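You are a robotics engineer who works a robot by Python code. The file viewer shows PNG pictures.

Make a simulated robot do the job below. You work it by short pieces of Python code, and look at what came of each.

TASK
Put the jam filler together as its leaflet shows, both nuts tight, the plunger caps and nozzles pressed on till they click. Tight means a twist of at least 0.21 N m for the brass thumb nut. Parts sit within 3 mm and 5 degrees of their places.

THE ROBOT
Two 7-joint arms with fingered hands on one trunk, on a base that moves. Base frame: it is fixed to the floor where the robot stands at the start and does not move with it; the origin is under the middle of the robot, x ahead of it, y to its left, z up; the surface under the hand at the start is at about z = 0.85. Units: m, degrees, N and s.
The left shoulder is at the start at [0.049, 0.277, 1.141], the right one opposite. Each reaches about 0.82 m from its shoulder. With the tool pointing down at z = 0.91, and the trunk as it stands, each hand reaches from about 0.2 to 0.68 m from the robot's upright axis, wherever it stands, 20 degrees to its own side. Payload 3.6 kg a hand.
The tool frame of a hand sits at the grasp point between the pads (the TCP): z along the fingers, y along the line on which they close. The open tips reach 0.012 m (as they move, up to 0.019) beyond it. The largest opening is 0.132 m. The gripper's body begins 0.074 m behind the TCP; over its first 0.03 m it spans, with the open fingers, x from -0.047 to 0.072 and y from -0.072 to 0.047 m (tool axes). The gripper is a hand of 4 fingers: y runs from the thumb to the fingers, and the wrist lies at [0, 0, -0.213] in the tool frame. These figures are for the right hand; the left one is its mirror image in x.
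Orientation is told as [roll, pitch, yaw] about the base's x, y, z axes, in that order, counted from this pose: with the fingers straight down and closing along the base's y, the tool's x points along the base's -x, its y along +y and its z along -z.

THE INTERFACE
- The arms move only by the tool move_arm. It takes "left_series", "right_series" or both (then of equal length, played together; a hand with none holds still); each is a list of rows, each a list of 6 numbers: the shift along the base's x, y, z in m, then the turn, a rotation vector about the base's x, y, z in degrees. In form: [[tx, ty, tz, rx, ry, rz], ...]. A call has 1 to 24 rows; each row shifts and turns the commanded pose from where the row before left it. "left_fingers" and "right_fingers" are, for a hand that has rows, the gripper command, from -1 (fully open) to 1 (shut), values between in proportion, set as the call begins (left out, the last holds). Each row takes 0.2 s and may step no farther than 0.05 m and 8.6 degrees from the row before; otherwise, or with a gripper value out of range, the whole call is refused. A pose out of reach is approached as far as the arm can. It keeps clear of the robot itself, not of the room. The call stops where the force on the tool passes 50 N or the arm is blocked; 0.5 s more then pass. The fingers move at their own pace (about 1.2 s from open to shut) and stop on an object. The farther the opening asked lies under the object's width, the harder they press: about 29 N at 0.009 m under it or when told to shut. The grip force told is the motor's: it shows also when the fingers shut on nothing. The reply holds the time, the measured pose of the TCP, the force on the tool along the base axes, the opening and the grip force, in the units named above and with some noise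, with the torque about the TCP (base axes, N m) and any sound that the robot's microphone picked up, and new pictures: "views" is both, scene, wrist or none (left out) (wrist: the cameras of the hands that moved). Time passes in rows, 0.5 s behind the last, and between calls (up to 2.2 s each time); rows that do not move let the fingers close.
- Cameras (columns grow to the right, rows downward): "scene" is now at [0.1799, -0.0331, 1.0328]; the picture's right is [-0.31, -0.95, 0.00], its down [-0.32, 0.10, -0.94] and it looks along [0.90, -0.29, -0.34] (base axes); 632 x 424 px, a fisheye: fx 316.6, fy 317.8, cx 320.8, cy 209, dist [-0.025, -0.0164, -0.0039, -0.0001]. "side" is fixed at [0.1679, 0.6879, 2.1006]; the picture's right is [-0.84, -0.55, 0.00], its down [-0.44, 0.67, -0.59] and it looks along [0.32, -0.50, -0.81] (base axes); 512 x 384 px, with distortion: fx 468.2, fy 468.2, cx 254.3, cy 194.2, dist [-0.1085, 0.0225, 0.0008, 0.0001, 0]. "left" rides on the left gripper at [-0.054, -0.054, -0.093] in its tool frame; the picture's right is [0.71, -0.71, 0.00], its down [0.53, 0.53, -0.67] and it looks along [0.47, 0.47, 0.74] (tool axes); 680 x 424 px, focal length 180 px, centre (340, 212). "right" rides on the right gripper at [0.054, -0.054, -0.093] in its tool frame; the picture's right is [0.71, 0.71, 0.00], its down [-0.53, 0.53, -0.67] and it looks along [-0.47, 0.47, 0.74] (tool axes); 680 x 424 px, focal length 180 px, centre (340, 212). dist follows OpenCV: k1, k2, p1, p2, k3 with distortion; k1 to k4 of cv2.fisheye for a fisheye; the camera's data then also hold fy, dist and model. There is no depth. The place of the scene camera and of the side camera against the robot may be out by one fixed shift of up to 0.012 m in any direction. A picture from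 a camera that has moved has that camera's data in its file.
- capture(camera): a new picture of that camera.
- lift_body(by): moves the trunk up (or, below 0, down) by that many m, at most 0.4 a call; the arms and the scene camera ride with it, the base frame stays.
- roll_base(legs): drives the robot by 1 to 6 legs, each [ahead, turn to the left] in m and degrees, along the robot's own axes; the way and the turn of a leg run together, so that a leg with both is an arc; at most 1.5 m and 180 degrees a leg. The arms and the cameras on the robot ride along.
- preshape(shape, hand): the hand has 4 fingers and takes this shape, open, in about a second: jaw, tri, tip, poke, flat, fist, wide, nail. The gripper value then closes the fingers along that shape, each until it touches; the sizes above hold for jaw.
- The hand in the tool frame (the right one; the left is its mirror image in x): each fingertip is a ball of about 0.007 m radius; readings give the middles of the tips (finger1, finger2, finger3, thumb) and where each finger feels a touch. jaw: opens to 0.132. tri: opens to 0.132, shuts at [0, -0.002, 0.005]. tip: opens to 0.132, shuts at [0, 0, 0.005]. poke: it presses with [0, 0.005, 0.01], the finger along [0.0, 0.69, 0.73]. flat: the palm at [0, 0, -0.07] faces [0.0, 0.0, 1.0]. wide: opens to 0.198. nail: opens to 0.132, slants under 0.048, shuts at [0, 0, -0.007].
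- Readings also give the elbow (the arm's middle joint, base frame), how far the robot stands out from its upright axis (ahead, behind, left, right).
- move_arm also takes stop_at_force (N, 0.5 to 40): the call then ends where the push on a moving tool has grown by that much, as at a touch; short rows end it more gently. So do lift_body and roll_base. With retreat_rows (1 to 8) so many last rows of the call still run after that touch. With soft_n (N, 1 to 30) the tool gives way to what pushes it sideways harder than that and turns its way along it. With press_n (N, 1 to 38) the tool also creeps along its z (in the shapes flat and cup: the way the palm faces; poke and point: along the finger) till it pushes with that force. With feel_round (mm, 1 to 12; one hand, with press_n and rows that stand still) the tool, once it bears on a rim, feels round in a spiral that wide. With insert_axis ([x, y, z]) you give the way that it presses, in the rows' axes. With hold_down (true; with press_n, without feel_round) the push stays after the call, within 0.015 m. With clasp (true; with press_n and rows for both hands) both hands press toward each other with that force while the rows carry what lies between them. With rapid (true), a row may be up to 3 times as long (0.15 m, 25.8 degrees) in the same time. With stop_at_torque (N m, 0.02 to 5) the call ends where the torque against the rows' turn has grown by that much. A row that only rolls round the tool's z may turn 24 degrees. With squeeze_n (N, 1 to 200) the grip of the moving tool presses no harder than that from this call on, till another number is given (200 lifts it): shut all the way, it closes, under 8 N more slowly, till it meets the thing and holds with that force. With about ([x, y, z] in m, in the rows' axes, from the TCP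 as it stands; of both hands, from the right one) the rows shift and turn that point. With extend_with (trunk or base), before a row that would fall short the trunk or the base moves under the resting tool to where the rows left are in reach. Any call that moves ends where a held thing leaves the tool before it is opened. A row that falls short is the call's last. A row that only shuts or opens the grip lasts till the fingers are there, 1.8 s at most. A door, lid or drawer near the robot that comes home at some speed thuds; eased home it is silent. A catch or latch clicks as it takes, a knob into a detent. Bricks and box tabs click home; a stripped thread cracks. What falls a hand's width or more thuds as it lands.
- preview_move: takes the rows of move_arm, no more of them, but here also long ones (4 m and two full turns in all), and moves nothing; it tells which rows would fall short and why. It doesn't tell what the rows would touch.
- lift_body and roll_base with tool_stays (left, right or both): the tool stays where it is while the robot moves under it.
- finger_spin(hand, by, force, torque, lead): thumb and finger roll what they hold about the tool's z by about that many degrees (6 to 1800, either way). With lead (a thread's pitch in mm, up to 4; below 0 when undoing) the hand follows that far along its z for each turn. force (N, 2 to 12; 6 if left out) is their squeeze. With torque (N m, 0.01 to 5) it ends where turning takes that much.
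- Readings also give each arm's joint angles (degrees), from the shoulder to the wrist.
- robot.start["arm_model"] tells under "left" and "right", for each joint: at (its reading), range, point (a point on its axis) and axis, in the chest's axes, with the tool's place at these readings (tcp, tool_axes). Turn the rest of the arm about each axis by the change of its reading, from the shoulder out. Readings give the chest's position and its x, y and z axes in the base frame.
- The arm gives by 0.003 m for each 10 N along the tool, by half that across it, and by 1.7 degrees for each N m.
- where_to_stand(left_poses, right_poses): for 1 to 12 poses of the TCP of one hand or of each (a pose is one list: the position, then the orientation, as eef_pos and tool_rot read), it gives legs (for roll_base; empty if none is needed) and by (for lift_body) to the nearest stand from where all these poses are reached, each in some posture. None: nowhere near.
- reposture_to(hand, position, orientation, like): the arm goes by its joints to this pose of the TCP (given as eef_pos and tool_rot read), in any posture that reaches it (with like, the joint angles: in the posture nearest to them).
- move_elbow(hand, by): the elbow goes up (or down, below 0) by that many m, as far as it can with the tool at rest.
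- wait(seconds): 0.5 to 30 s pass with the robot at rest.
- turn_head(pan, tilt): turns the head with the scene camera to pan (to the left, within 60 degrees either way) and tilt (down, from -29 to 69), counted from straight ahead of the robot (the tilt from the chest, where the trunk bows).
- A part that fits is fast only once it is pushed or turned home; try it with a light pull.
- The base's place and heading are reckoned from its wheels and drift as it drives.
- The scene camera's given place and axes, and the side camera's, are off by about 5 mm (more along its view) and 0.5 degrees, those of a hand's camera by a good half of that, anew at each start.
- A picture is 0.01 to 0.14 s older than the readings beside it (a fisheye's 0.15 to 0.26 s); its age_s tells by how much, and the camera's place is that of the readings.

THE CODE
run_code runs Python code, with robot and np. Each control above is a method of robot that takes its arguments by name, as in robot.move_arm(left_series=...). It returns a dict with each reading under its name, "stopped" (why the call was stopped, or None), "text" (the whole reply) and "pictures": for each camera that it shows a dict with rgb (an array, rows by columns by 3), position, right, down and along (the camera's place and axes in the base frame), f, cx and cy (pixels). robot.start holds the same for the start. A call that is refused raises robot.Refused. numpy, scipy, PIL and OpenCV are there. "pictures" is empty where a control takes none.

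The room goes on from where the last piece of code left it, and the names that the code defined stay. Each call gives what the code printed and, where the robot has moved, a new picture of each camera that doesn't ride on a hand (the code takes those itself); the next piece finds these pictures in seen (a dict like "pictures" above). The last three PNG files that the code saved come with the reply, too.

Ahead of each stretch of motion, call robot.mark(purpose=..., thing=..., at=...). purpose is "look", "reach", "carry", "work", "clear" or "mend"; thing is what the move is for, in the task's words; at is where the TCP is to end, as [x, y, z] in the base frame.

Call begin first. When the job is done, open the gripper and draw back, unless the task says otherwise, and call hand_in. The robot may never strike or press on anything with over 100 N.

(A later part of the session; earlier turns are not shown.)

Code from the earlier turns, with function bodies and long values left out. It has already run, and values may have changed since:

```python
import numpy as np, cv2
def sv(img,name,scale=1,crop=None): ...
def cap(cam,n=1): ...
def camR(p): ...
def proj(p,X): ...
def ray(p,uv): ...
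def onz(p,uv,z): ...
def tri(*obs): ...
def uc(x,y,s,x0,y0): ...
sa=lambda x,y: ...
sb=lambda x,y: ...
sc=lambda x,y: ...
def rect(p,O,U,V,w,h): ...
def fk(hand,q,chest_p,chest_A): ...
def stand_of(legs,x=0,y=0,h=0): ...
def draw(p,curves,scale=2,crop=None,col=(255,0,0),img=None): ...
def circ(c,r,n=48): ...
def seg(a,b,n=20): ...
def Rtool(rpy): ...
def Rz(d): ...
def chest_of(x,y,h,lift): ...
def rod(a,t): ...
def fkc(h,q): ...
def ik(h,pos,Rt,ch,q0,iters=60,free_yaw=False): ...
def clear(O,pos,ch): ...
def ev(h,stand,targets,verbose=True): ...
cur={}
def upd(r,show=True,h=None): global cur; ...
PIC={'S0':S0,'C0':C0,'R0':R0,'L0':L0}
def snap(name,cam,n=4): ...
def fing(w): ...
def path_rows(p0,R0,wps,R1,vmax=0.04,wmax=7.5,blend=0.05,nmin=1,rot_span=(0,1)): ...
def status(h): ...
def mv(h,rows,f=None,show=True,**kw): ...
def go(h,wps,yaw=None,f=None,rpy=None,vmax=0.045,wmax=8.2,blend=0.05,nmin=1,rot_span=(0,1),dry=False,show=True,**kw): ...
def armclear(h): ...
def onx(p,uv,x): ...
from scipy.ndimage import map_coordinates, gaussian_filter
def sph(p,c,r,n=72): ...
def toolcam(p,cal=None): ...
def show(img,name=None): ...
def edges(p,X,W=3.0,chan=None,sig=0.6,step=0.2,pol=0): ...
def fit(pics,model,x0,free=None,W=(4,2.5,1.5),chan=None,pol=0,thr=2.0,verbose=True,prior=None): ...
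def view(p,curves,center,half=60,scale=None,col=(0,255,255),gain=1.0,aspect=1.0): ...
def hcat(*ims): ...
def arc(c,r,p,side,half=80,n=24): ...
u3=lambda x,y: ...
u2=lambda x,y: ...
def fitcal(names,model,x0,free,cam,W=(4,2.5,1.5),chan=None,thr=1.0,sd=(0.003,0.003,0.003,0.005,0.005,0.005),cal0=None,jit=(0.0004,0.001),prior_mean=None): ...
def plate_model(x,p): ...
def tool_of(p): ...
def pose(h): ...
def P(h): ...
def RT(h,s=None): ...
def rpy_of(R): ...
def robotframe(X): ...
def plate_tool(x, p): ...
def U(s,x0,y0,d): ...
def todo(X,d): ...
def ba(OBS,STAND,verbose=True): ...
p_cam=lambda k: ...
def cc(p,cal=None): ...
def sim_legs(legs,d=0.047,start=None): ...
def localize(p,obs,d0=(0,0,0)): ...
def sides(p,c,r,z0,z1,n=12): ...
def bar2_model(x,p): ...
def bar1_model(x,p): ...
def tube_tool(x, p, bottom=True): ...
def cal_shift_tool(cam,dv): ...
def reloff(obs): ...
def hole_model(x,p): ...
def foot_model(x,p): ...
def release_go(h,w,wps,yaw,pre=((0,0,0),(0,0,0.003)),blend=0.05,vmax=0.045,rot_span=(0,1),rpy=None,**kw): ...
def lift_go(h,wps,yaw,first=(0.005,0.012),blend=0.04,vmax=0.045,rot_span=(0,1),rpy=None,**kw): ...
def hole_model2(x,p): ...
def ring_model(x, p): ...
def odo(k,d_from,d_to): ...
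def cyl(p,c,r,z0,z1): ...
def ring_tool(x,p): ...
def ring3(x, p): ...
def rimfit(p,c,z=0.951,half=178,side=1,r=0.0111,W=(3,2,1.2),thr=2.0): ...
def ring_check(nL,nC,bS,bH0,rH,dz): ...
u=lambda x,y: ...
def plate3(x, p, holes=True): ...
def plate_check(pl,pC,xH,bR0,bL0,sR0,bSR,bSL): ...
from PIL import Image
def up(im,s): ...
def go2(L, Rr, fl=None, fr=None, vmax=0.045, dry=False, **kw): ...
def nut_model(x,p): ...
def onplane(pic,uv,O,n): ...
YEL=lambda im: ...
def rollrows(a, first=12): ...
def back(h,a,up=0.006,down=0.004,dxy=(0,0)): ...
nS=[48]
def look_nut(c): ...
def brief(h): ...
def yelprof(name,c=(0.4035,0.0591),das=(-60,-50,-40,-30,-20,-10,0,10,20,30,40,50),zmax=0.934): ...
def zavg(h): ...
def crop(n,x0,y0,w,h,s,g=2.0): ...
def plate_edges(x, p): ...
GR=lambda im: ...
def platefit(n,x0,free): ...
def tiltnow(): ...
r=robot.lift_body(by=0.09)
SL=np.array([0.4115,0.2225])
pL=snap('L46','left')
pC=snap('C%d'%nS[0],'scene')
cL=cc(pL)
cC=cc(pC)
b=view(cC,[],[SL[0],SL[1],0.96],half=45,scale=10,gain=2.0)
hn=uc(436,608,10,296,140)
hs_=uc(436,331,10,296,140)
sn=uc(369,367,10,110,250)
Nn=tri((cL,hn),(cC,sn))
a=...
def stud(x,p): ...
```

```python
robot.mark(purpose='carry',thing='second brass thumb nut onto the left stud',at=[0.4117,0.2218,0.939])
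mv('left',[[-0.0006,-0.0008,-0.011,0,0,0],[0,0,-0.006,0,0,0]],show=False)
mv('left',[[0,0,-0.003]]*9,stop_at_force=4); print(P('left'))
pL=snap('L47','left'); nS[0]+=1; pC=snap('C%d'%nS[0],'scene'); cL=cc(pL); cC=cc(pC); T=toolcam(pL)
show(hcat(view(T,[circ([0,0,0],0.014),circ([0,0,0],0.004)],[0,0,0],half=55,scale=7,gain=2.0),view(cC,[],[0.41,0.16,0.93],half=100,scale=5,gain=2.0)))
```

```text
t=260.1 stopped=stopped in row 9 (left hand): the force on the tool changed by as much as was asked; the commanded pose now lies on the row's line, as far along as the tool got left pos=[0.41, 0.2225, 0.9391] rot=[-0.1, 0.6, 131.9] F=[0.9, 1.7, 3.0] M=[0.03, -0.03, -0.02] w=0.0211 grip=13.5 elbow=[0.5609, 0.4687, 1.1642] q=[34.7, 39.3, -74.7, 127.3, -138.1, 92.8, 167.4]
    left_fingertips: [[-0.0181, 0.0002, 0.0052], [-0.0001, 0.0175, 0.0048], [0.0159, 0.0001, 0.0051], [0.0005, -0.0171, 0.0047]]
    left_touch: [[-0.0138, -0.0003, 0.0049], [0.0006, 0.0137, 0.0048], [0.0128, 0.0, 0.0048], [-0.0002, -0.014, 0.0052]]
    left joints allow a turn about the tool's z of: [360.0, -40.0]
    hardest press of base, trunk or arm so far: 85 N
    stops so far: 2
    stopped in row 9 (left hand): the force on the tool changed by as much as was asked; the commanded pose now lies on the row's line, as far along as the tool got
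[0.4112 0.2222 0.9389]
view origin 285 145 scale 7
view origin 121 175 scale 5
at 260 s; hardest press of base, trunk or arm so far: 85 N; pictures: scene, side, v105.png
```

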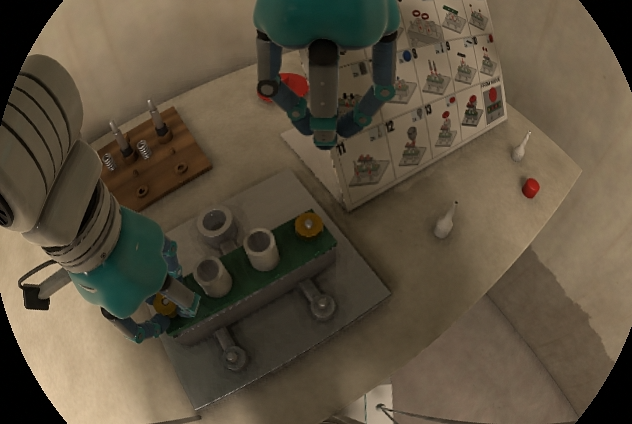

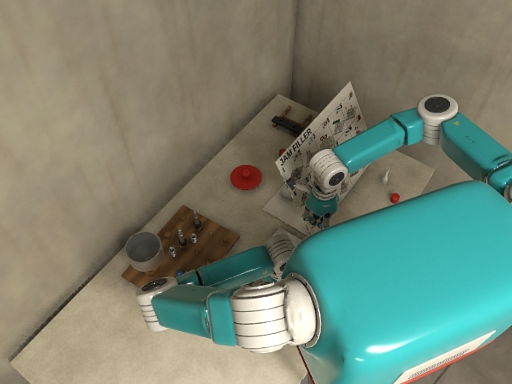

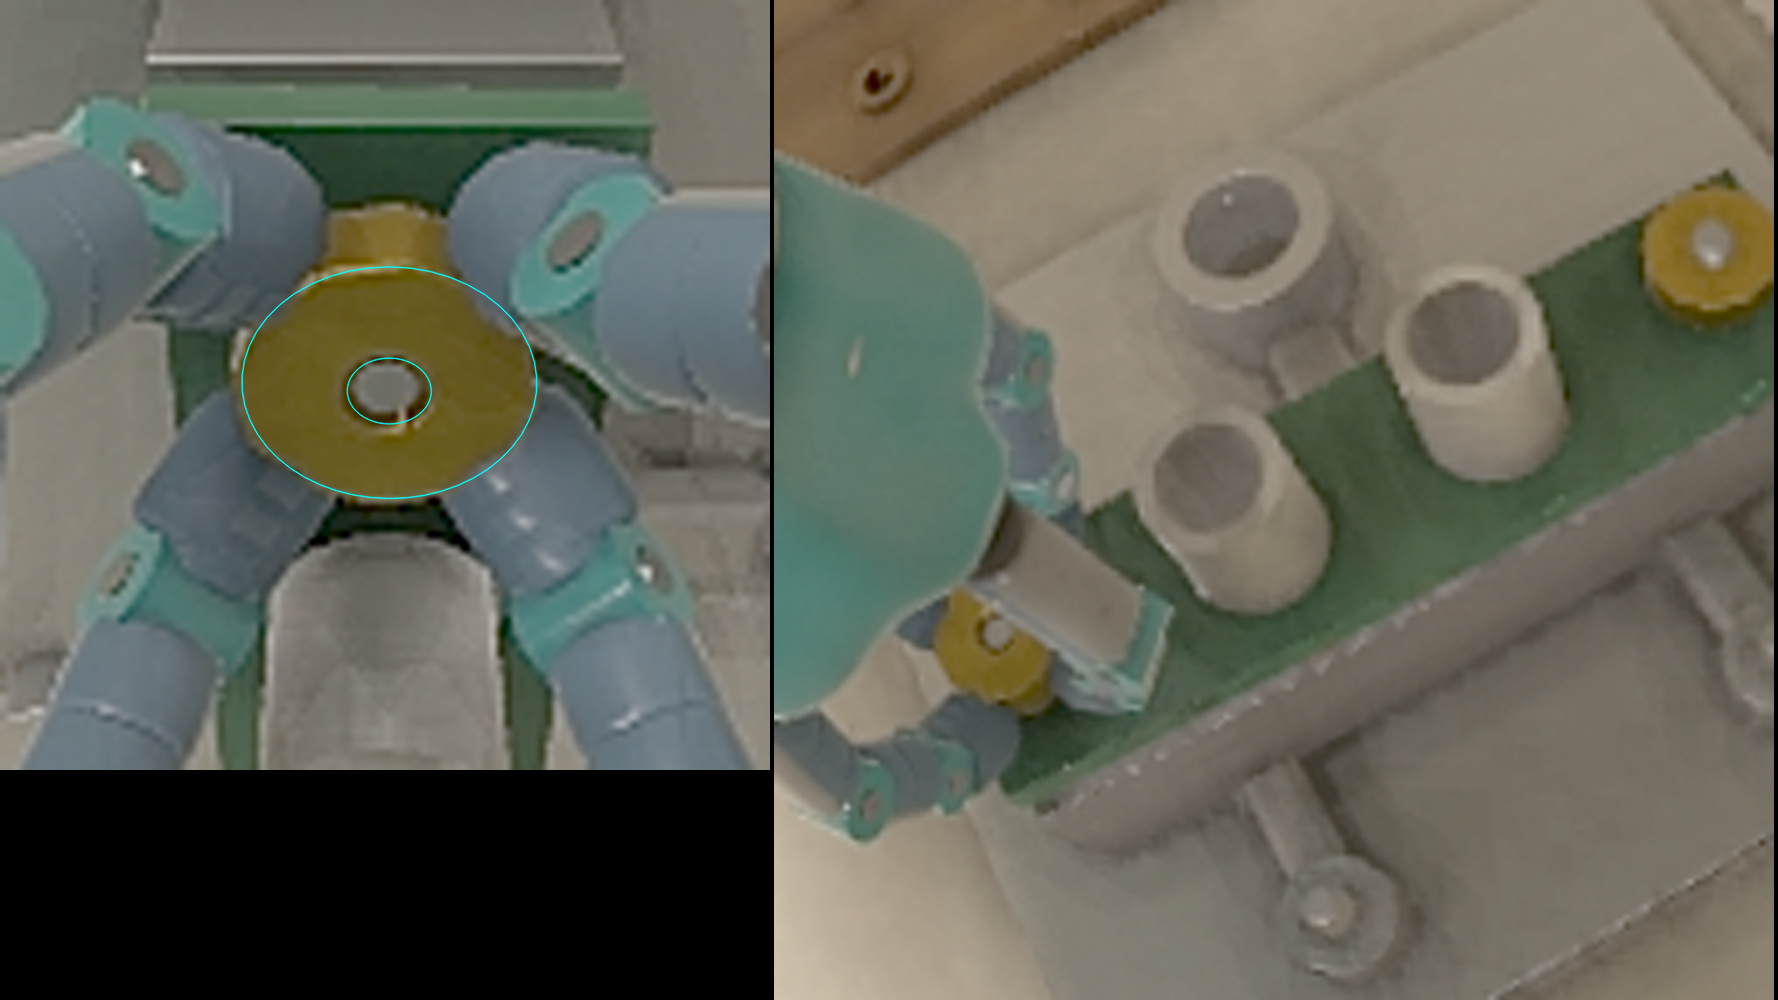

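```python
print(robot.preview_move(left_series=[[0,0,0.012,0,0,0]]+rollrows(-340))['text'])
robot.mark(purpose='work',thing='screw the brass thumb nut down on the left stud',at=[0.411,0.222,0.951])
mv('left',[[0,0,0.0005,0,0,0],[0,0,0.003,0,0,0],[0,0,0.009,0,0,0],[0,0,0.005,0,0,0]],f=fing(0.034),show=False)
mv('left',[[0,0,0,0,0,0]]*3+[[0,0,-0.001,0,0,0]],f=fing(0.010),show=False); brief('left'); print(cur['left_fingertips'])
pL=snap('L48','left'); T=toolcam(pL); zt=zavg('left')-0.9395
show(view(T,[circ([0,0,zt],0.014),circ([0,0,zt],0.004)],[0,0,0],half=55,scale=7,gain=2.0))
```

```text
every row is in reach
left fingertips at the last pose, as now bent (base frame): [[0.395, 0.23, 0.946], [0.403, 0.206, 0.946], [0.425, 0.214, 0.946], [0.419, 0.237, 0.946]]
t 264.0 stop None pos [0.4093, 0.2219, 0.9548] rot [0.0, 0.5, 131.9] F [0.1, 0.4, 0.3] M [0.0, -0.02, -0.02] w 0.0093 elbow [0.5653, 0.4677, 1.1649] q7 168.4 touch None None
[[-0.0116, 0.0001, 0.0044], [-0.0006, 0.0116, 0.005], [0.0114, 0.0, 0.0049], [-0.0001, -0.0125, 0.006]]
view origin 285 145 scale 7
at 264 s; hardest press of base, trunk or arm so far: 85 N; pictures: scene, side, v106.png
```

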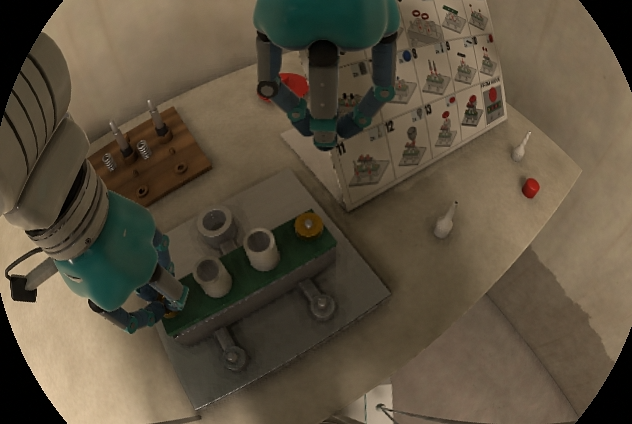

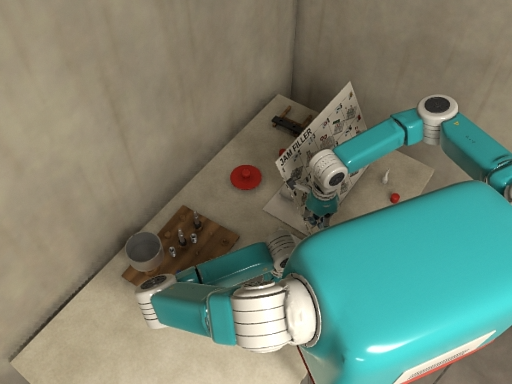

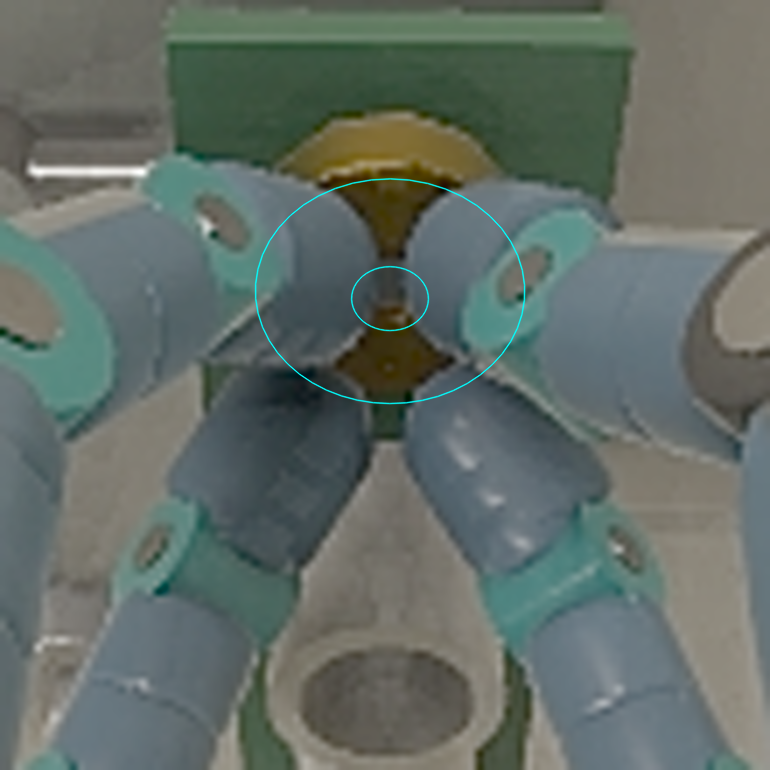

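```python
mv('left',[[0,0.0006,-0.003,0,0,0]],show=False)
mv('left',rollrows(-340),press_n=8,stop_at_torque=0.12,show=False); brief('left'); print(zavg('left'))
nS[0]+=1; n='C%d'%nS[0]; pC=snap(n,'scene'); pL=snap('L49','left'); T=toolcam(pL)
show(hcat(view(T,[circ([0,0,0.013],0.014),circ([0,0,0.013],0.004)],[0,0,0.02],half=65,scale=6,gain=2.0),view(cc(pC),[],[0.41,0.16,0.93],half=100,scale=5,gain=2.0)))
```

```text
t 268.6 stop None pos [0.4114, 0.2231, 0.9505] rot [-0.3, 0.1, 151.9] F [0.9, 2.9, 8.0] M [0.03, 0.03, 0.04] w 0.0104 elbow [0.5511, 0.2225, 1.4158] q7 -110.6 touch [[-0.0112, 0.0023, 0.0127], [0.0001, 0.0109, 0.0128], [0.01, 0.002, 0.0129], [0.003, -0.0144, 0.0128]] None
0.9506113473069477
view origin 275 118 scale 6
view origin 121 175 scale 5
at 269 s; hardest press of base, trunk or arm so far: 85 N; pictures: scene, side, v107.png
```

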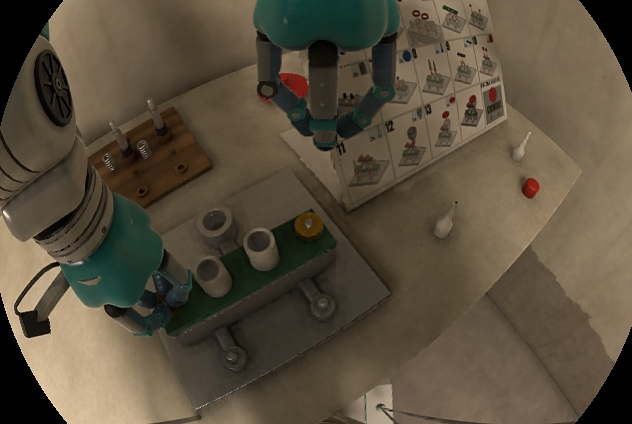

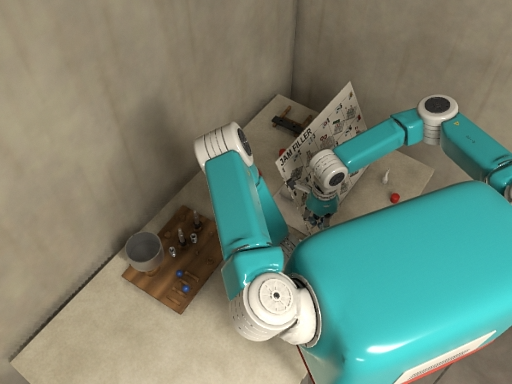

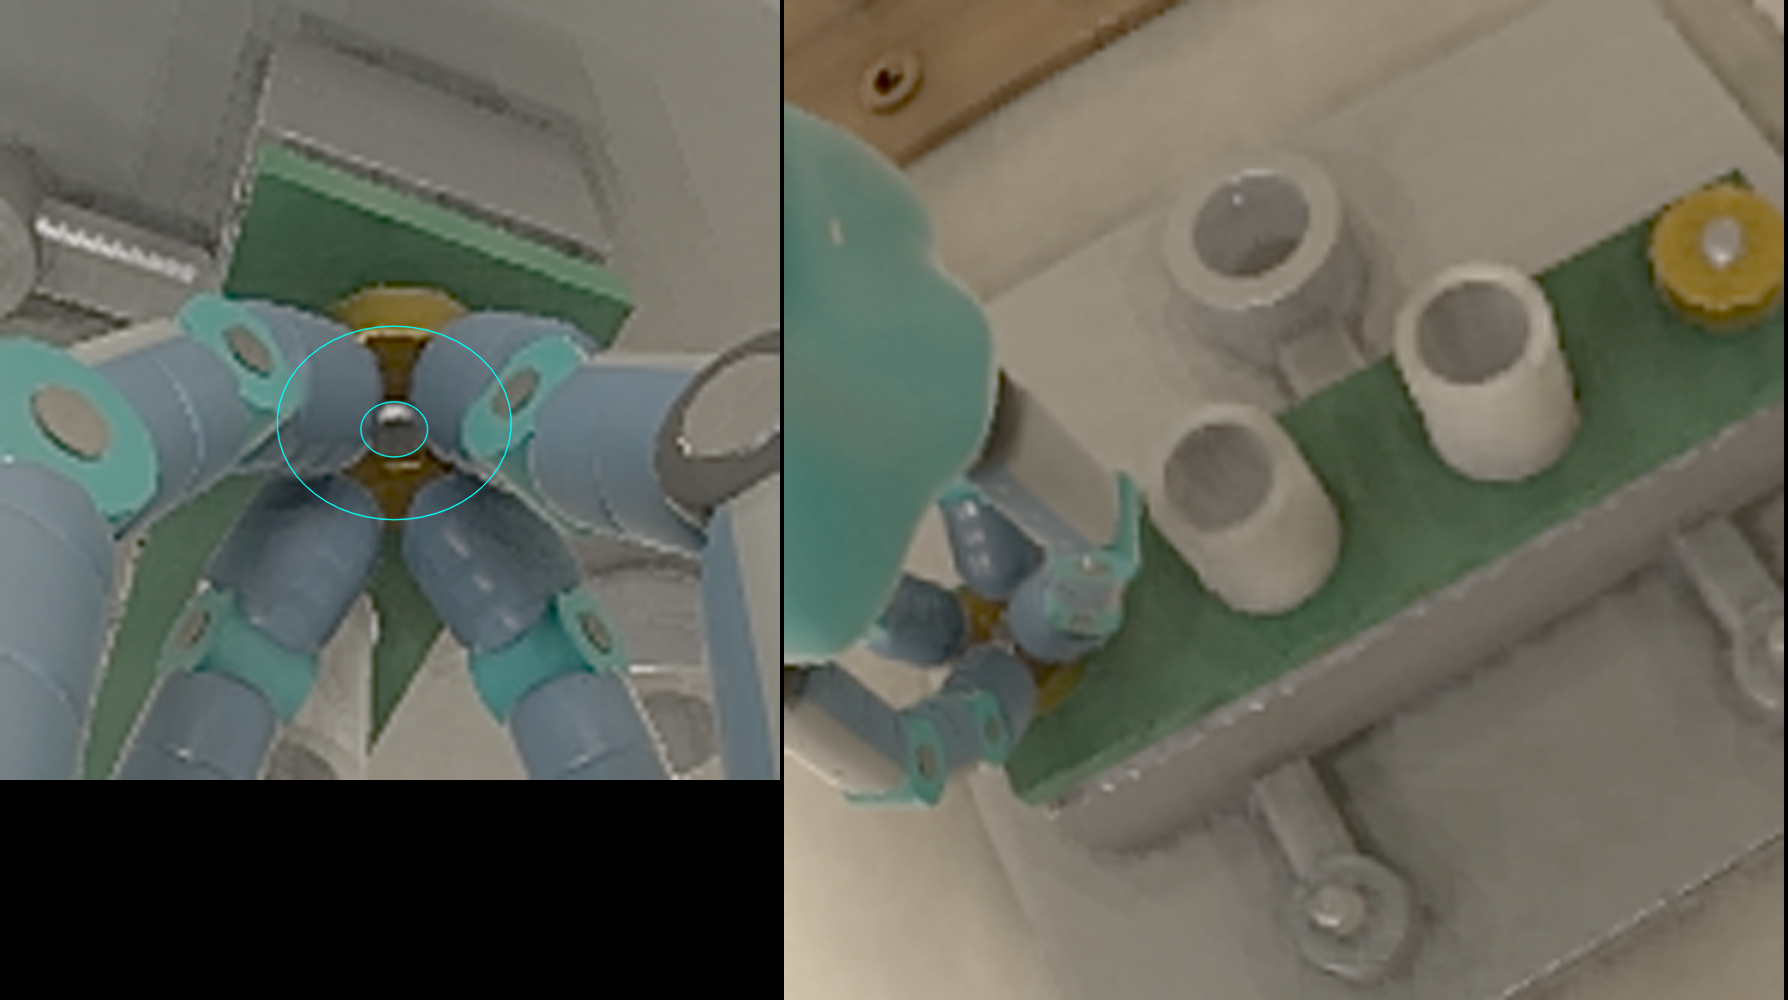

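```python
def endprof(name,sgn=1,c=(0.4113,0.2220),off=0.018,hd=86.9,plot=False):
    p=cc(PIC[name]); im=PIC[name]['rgb'].astype(float)
    u=np.array([np.cos(np.radians(hd)),np.sin(np.radians(hd))])*sgn; v=np.array([-u[1],u[0]])
    zs=np.arange(0.895,0.932,0.0001); acc=[]
    for t in np.linspace(-0.02,0.02,41):
        xy=np.array(c)+off*u+t*v; uv=proj(p,np.c_[np.full(len(zs),xy[0]),np.full(len(zs),xy[1]),zs])
        acc.append(np.stack([map_coordinates(im[...,k],[uv[:,1],uv[:,0]],order=1) for k in range(3)],1))
    acc=np.array(acc)
    return zs,acc
def endimg(name,**k):
    zs,acc=endprof(name,**k); im=np.clip(acc.transpose(1,0,2)[::-1]*2,0,255).astype(np.uint8)
    im=np.array(Image.fromarray(im).resize((246,len(zs)*2),Image.BILINEAR))
    for z in (0.900,0.906,0.912,0.918,0.924):
        im[int((zs[-1]-z)/0.0001*2),:30]=(255,0,0)
    return im
show(hcat(*[endimg(n) for n in ['L46','L47','L48','L49']]))
```

```text
at 269 s; hardest press of base, trunk or arm so far: 85 N; pictures: v108.png
```

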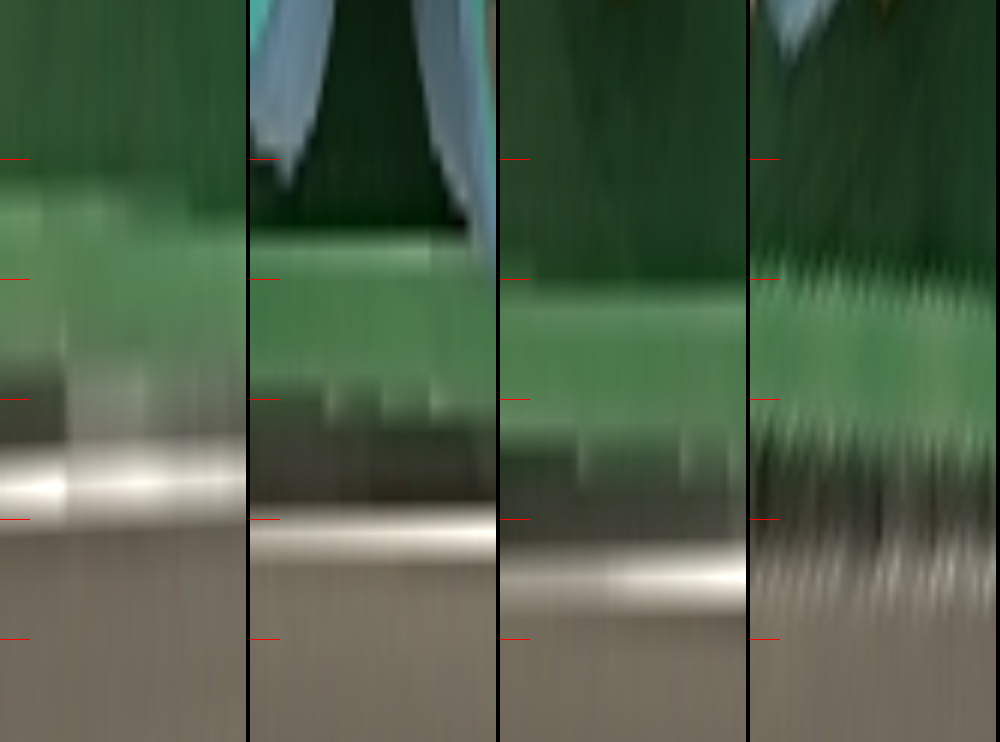

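```python
nL=[49]; zsL=[0.9506]; names=['L49']
def lstroke(a_back,a,tq=0.09,press=9):
    back('left',a_back,up=0.007); brief('left')
    if cur['stopped']: return False
    mv('left',rollrows(-a),press_n=press,stop_at_torque=tq,show=False); brief('left'); zsL.append(round(zavg('left'),4))
    nL[0]+=1; n='L%d'%nL[0]; snap(n,'left'); names.append(n); nS[0]+=1; snap('C%d'%nS[0],'scene'); print(zsL)
    return not cur['stopped']
ok=lstroke(338,358)
if ok: ok=lstroke(358,358)
show(hcat(*[endimg(n) for n in names]))
```

```text
t 272.5 stop None pos [0.409, 0.2225, 0.9519] rot [-0.1, 0.6, 130.0] F [-1.5, 0.1, -0.1] M [0.01, -0.01, -0.03] w 0.0101 elbow [0.5273, 0.4842, 1.1343] q7 158.6 touch None None
t 276.7 stop None pos [0.4107, 0.2231, 0.9513] rot [-0.2, 0.5, 132.2] F [0.6, 3.1, 11.5] M [0.03, 0.07, 0.05] w 0.01 elbow [0.5654, 0.2335, 1.4088] q7 -133.5 touch [[-0.0097, 0.0001, 0.013], [-0.002, 0.0105, 0.0128], [0.0102, 0.001, 0.0125], [0.0007, -0.0141, 0.0133]] None
[0.9506, np.float64(0.9504)]
t 280.8 stop None pos [0.4097, 0.2217, 0.9491] rot [-0.1, 0.4, 130.3] F [-0.5, 0.5, 1.8] M [0.04, 0.04, 0.02] w 0.0106 elbow [0.5138, 0.4892, 1.1189] q7 155.1 touch [[-0.0109, 0.0006, 0.0133], None, None, None] None
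t 285.0 stop None pos [0.4086, 0.2235, 0.9493] rot [-0.3, 0.1, 132.0] F [-2.4, 0.9, 8.0] M [0.02, 0.03, -0.01] w 0.01 elbow [0.5754, 0.244, 1.4013] q7 -137.5 touch [[-0.0131, 0.0004, 0.0126], [0.0003, 0.0114, 0.0122], None, [-0.0002, -0.0141, 0.0122]] None
[0.9506, np.float64(0.9504), np.float64(0.9494)]
at 285 s; hardest press of base, trunk or arm so far: 85 N; pictures: scene, side, v109.png
```

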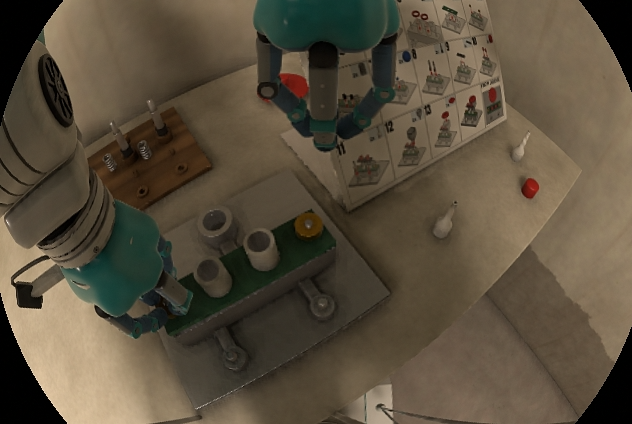

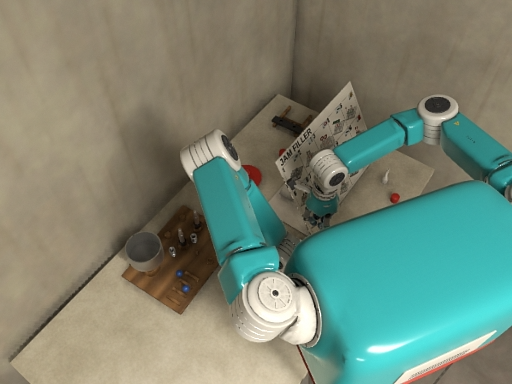

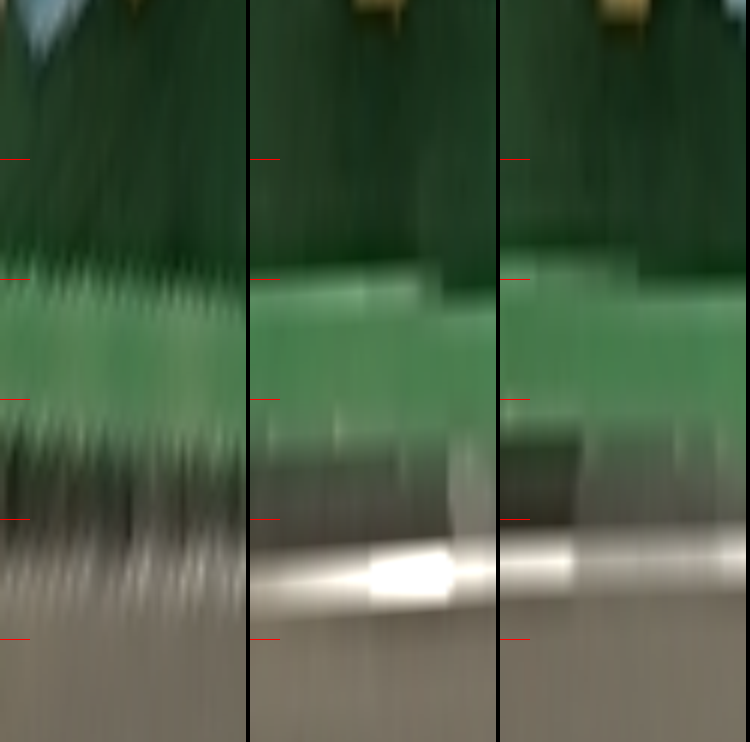

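```python
def barrel_plate(n,show_=False):
    p=cc(PIC[n]); out=[]; cur_=[]
    for c0 in ([0.4075,0.1125],[0.4105,0.1685]):
        m=lambda x,p:[circ([x[0],x[1],0.951],0.0111)]+sides(p,x[:2],0.015,0.925,0.945)
        x=fit([p],m,c0,W=(4,2.5,1.5),verbose=False)
        m2=lambda y,p:[arc([x[0],x[1],y[0]],0.015,p,1,half=50)]
        y=fit([p],m2,[0.919],W=(3,2,1.5),chan=[1,0,1],verbose=False)
        out.append((round(x[0],4),round(x[1],4),round(y[0],4))); cur_+=m(x,p)+m2(y,p)
    return out,view(p,cur_,[0.41,0.14,0.935],half=60,scale=5,gain=1.5)
ims=[]
for n in ['C40','C52','C53','C56','C58','C59','C60','C61','C62','C63']:
    o,im=barrel_plate(n); print(n,o)
    if n in('C40','C58','C63'): ims.append(im)
show(hcat(*ims))
```

```text
view origin 147 149 scale 5
C40 [(np.float64(0.4078), np.float64(0.1124), np.float64(0.9168)), (np.float64(0.4108), np.float64(0.1673), np.float64(0.9171))]
view origin 147 147 scale 5
C52 [(np.float64(0.408), np.float64(0.1125), np.float64(0.9172)), (np.float64(0.4109), np.float64(0.1674), np.float64(0.9174))]
view origin 147 149 scale 5
C53 [(np.float64(0.408), np.float64(0.1124), np.float64(0.919)), (np.float64(0.4108), np.float64(0.1673), np.float64(0.9201))]
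view origin 147 149 scale 5
C56 [(np.float64(0.408), np.float64(0.1124), np.float64(0.9186)), (np.float64(0.4108), np.float64(0.1673), np.float64(0.9207))]
view origin 147 149 scale 5
C58 [(np.float64(0.4081), np.float64(0.1124), np.float64(0.9174)), (np.float64(0.4109), np.float64(0.1673), np.float64(0.919))]
view origin 176 202 scale 5
C59 [(np.float64(0.4085), np.float64(0.1127), np.float64(0.9167)), (np.float64(0.4111), np.float64(0.1677), np.float64(0.919))]
view origin 177 202 scale 5
C60 [(np.float64(0.4084), np.float64(0.1131), np.float64(0.9168)), (np.float64(0.4111), np.float64(0.1681), np.float64(0.9193))]
view origin 177 202 scale 5
C61 [(np.float64(0.4086), np.float64(0.1128), np.float64(0.9163)), (np.float64(0.4112), np.float64(0.1678), np.float64(0.9192))]
view origin 177 202 scale 5
C62 [(np.float64(0.4084), np.float64(0.1129), np.float64(0.9167)), (np.float64(0.411), np.float64(0.1679), np.float64(0.9191))]
view origin 177 202 scale 5
C63 [(np.float64(0.4087), np.float64(0.1129), np.float64(0.9167)), (np.float64(0.4113), np.float64(0.1679), np.float64(0.9189))]
at 285 s; hardest press of base, trunk or arm so far: 85 N; pictures: v110.png
```

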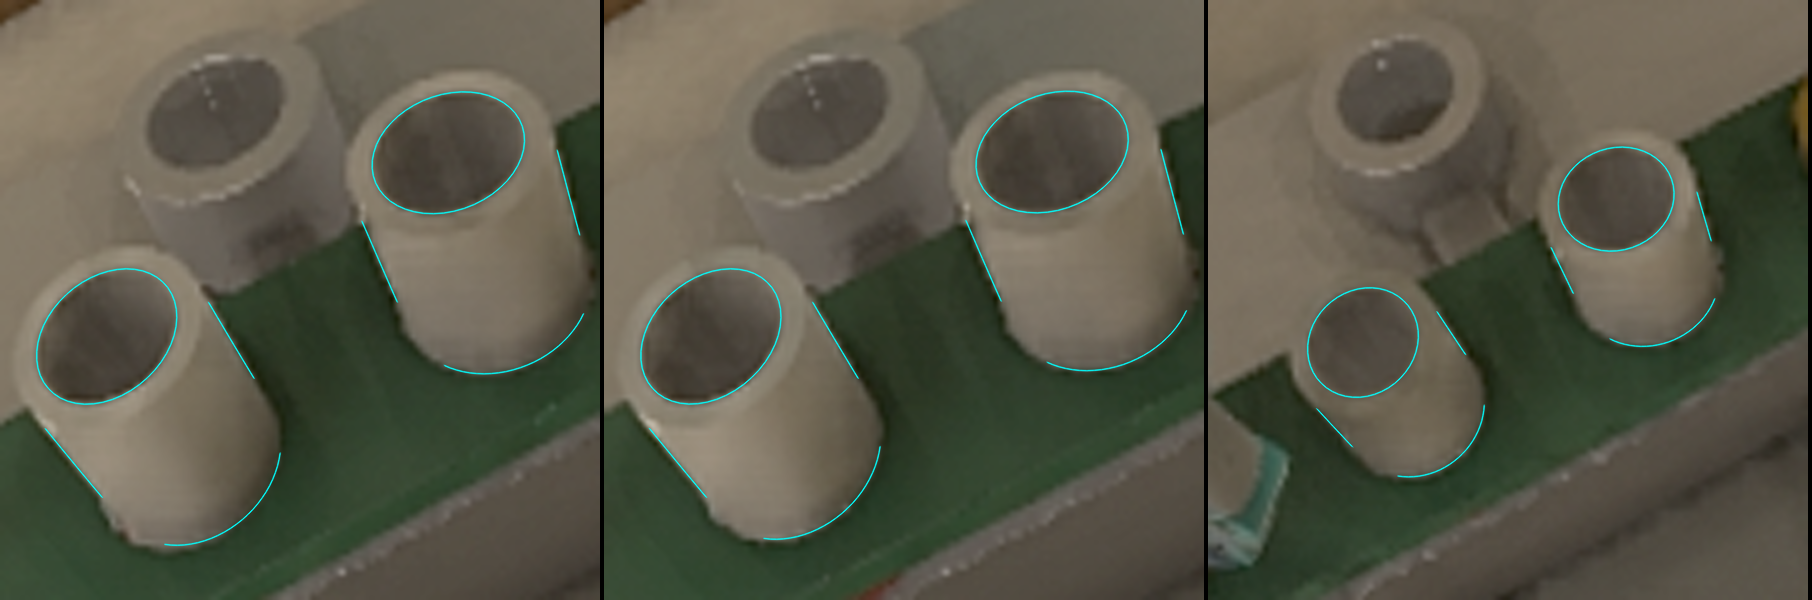

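```python
ims=[]
for n in ['L48','L49','L50','L51']:
    T=toolcam(PIC[n]); ims.append(view(T,[],[0,0,0.022],half=36,scale=12,gain=2.2,aspect=0.55))
show(hcat(*ims))
print([ (PIC[n]['state'].get('left_eef_pos')) for n in ['L47','L48','L49','L50','L51']])
```

```text
view origin 321 146 scale 12
view origin 321 146 scale 12
view origin 321 146 scale 12
view origin 321 146 scale 12
[[0.41, 0.2225, 0.9391], [0.4093, 0.2219, 0.9548], [0.4114, 0.2231, 0.9505], [0.4107, 0.2231, 0.9513], [0.4086, 0.2235, 0.9493]]
at 285 s; hardest press of base, trunk or arm so far: 85 N; pictures: v111.png
```

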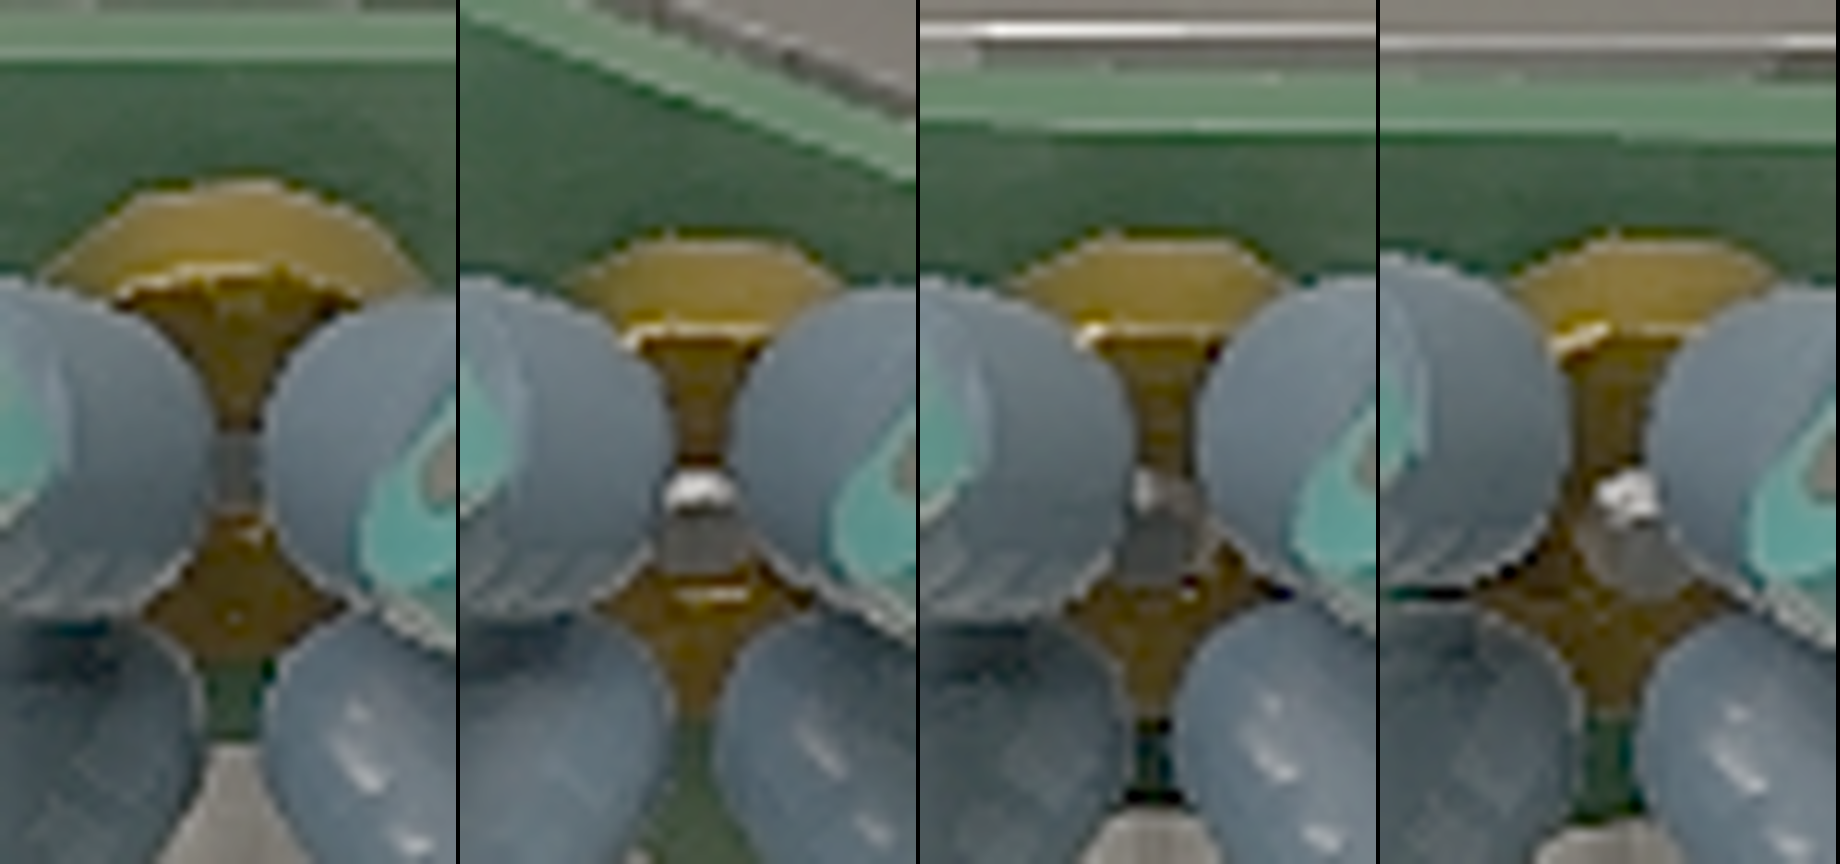

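```python
import io,contextlib
def quiet(f,*a,**k):
    with contextlib.redirect_stdout(io.StringIO()): return f(*a,**k)
ok=lstroke(358,358)
o,_=quiet(barrel_plate,'C%d'%nS[0]); print(o)
ims=[view(toolcam(PIC[n]),[],[0,0,0.026],half=40,scale=11,gain=2.2,aspect=0.55) for n in names[-3:]]
show(hcat(*ims))
```

```text
t 289.1 stop None pos [0.4106, 0.2223, 0.9488] rot [0.0, 0.4, 130.0] F [0.3, -0.4, 0.0] M [0.02, 0.04, 0.0] w 0.0102 elbow [0.5112, 0.4906, 1.1169] q7 154.4 touch None None
t 293.3 stop None pos [0.4075, 0.2214, 0.9476] rot [0.2, 0.3, 131.6] F [-1.9, -1.4, 6.9] M [0.02, 0.02, 0.01] w 0.0103 elbow [0.5741, 0.2432, 1.3989] q7 -137.9 touch [[-0.0107, -0.0014, 0.0127], None, [0.0112, -0.0006, 0.0127], [-0.002, -0.0132, 0.0126]] None
[0.9506, np.float64(0.9504), np.float64(0.9494), np.float64(0.9481)]
[(np.float64(0.4086), np.float64(0.1128), np.float64(0.9166)), (np.float64(0.4113), np.float64(0.1679), np.float64(0.9191))]
view origin 318 139 scale 11
view origin 318 139 scale 11
view origin 318 139 scale 11
at 293 s; hardest press of base, trunk or arm so far: 85 N; pictures: scene, side, v112.png
```

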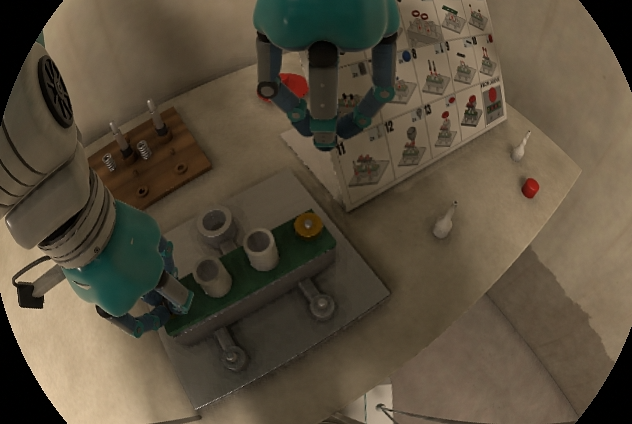

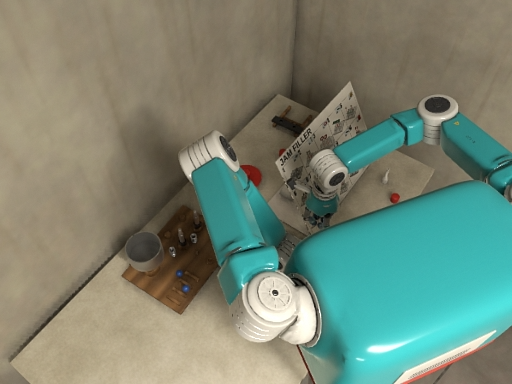

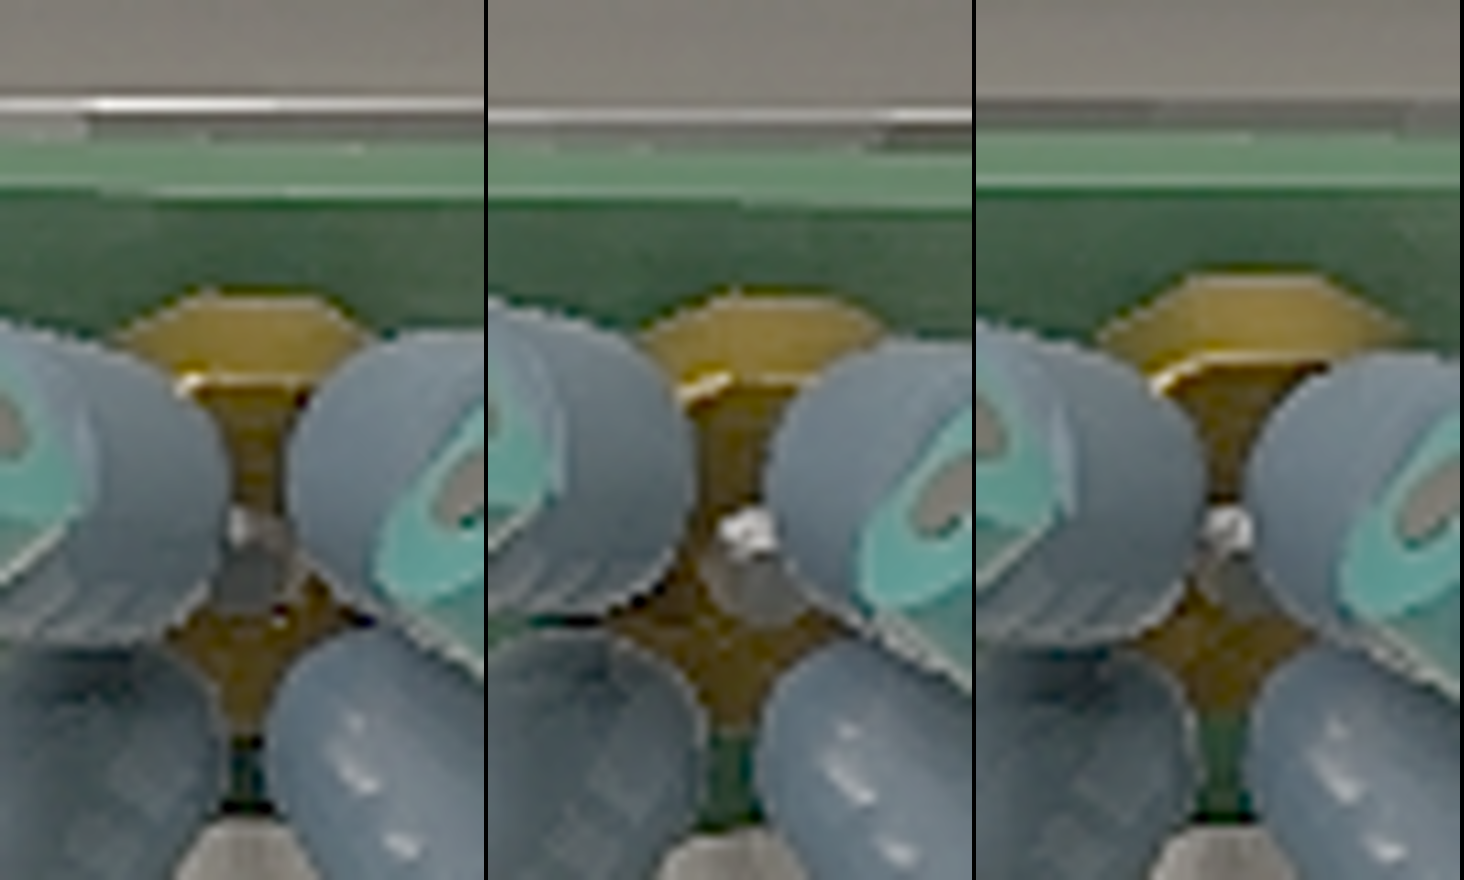

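```python
def vplane(p,uv,off,c,hd=86.9):
    u=np.array([np.cos(np.radians(hd)),np.sin(np.radians(hd)),0]); return onplane(p,uv,np.r_[c,0]+off*u,u)[2]
p=cc(PIC['L52']); x0=318; y0=139; X=1235-976
far=onz(p,uc(X,617,11,x0,y0),0.9387); c=far[:2]+0.003*np.array([0.054,0.9985]); print('axis',c)
for nm,y,off in (('nut top',357,0.0133),('nut bot',272,0.0133),('plate top',190,0.018),('plate bot',133,0.018),('block',100,0.018)):
    print(nm,round(vplane(p,uc(X,y,11,x0,y0),off,c),4))
pR=snap('R28','right'); show(up(np.clip(pR['rgb'][60:330,150:560].astype(float)*1.6,0,255),4))
show(up(np.clip(PIC['L52']['rgb'][60:330,150:560].astype(float)*1.6,0,255),4))
```

```text
axis [0.4105 0.2229]
nut top 0.9339
nut bot 0.923
plate top 0.921
plate bot 0.9124
block 0.907
at 293 s; hardest press of base, trunk or arm so far: 85 N; pictures: v113.png, v114.png
```

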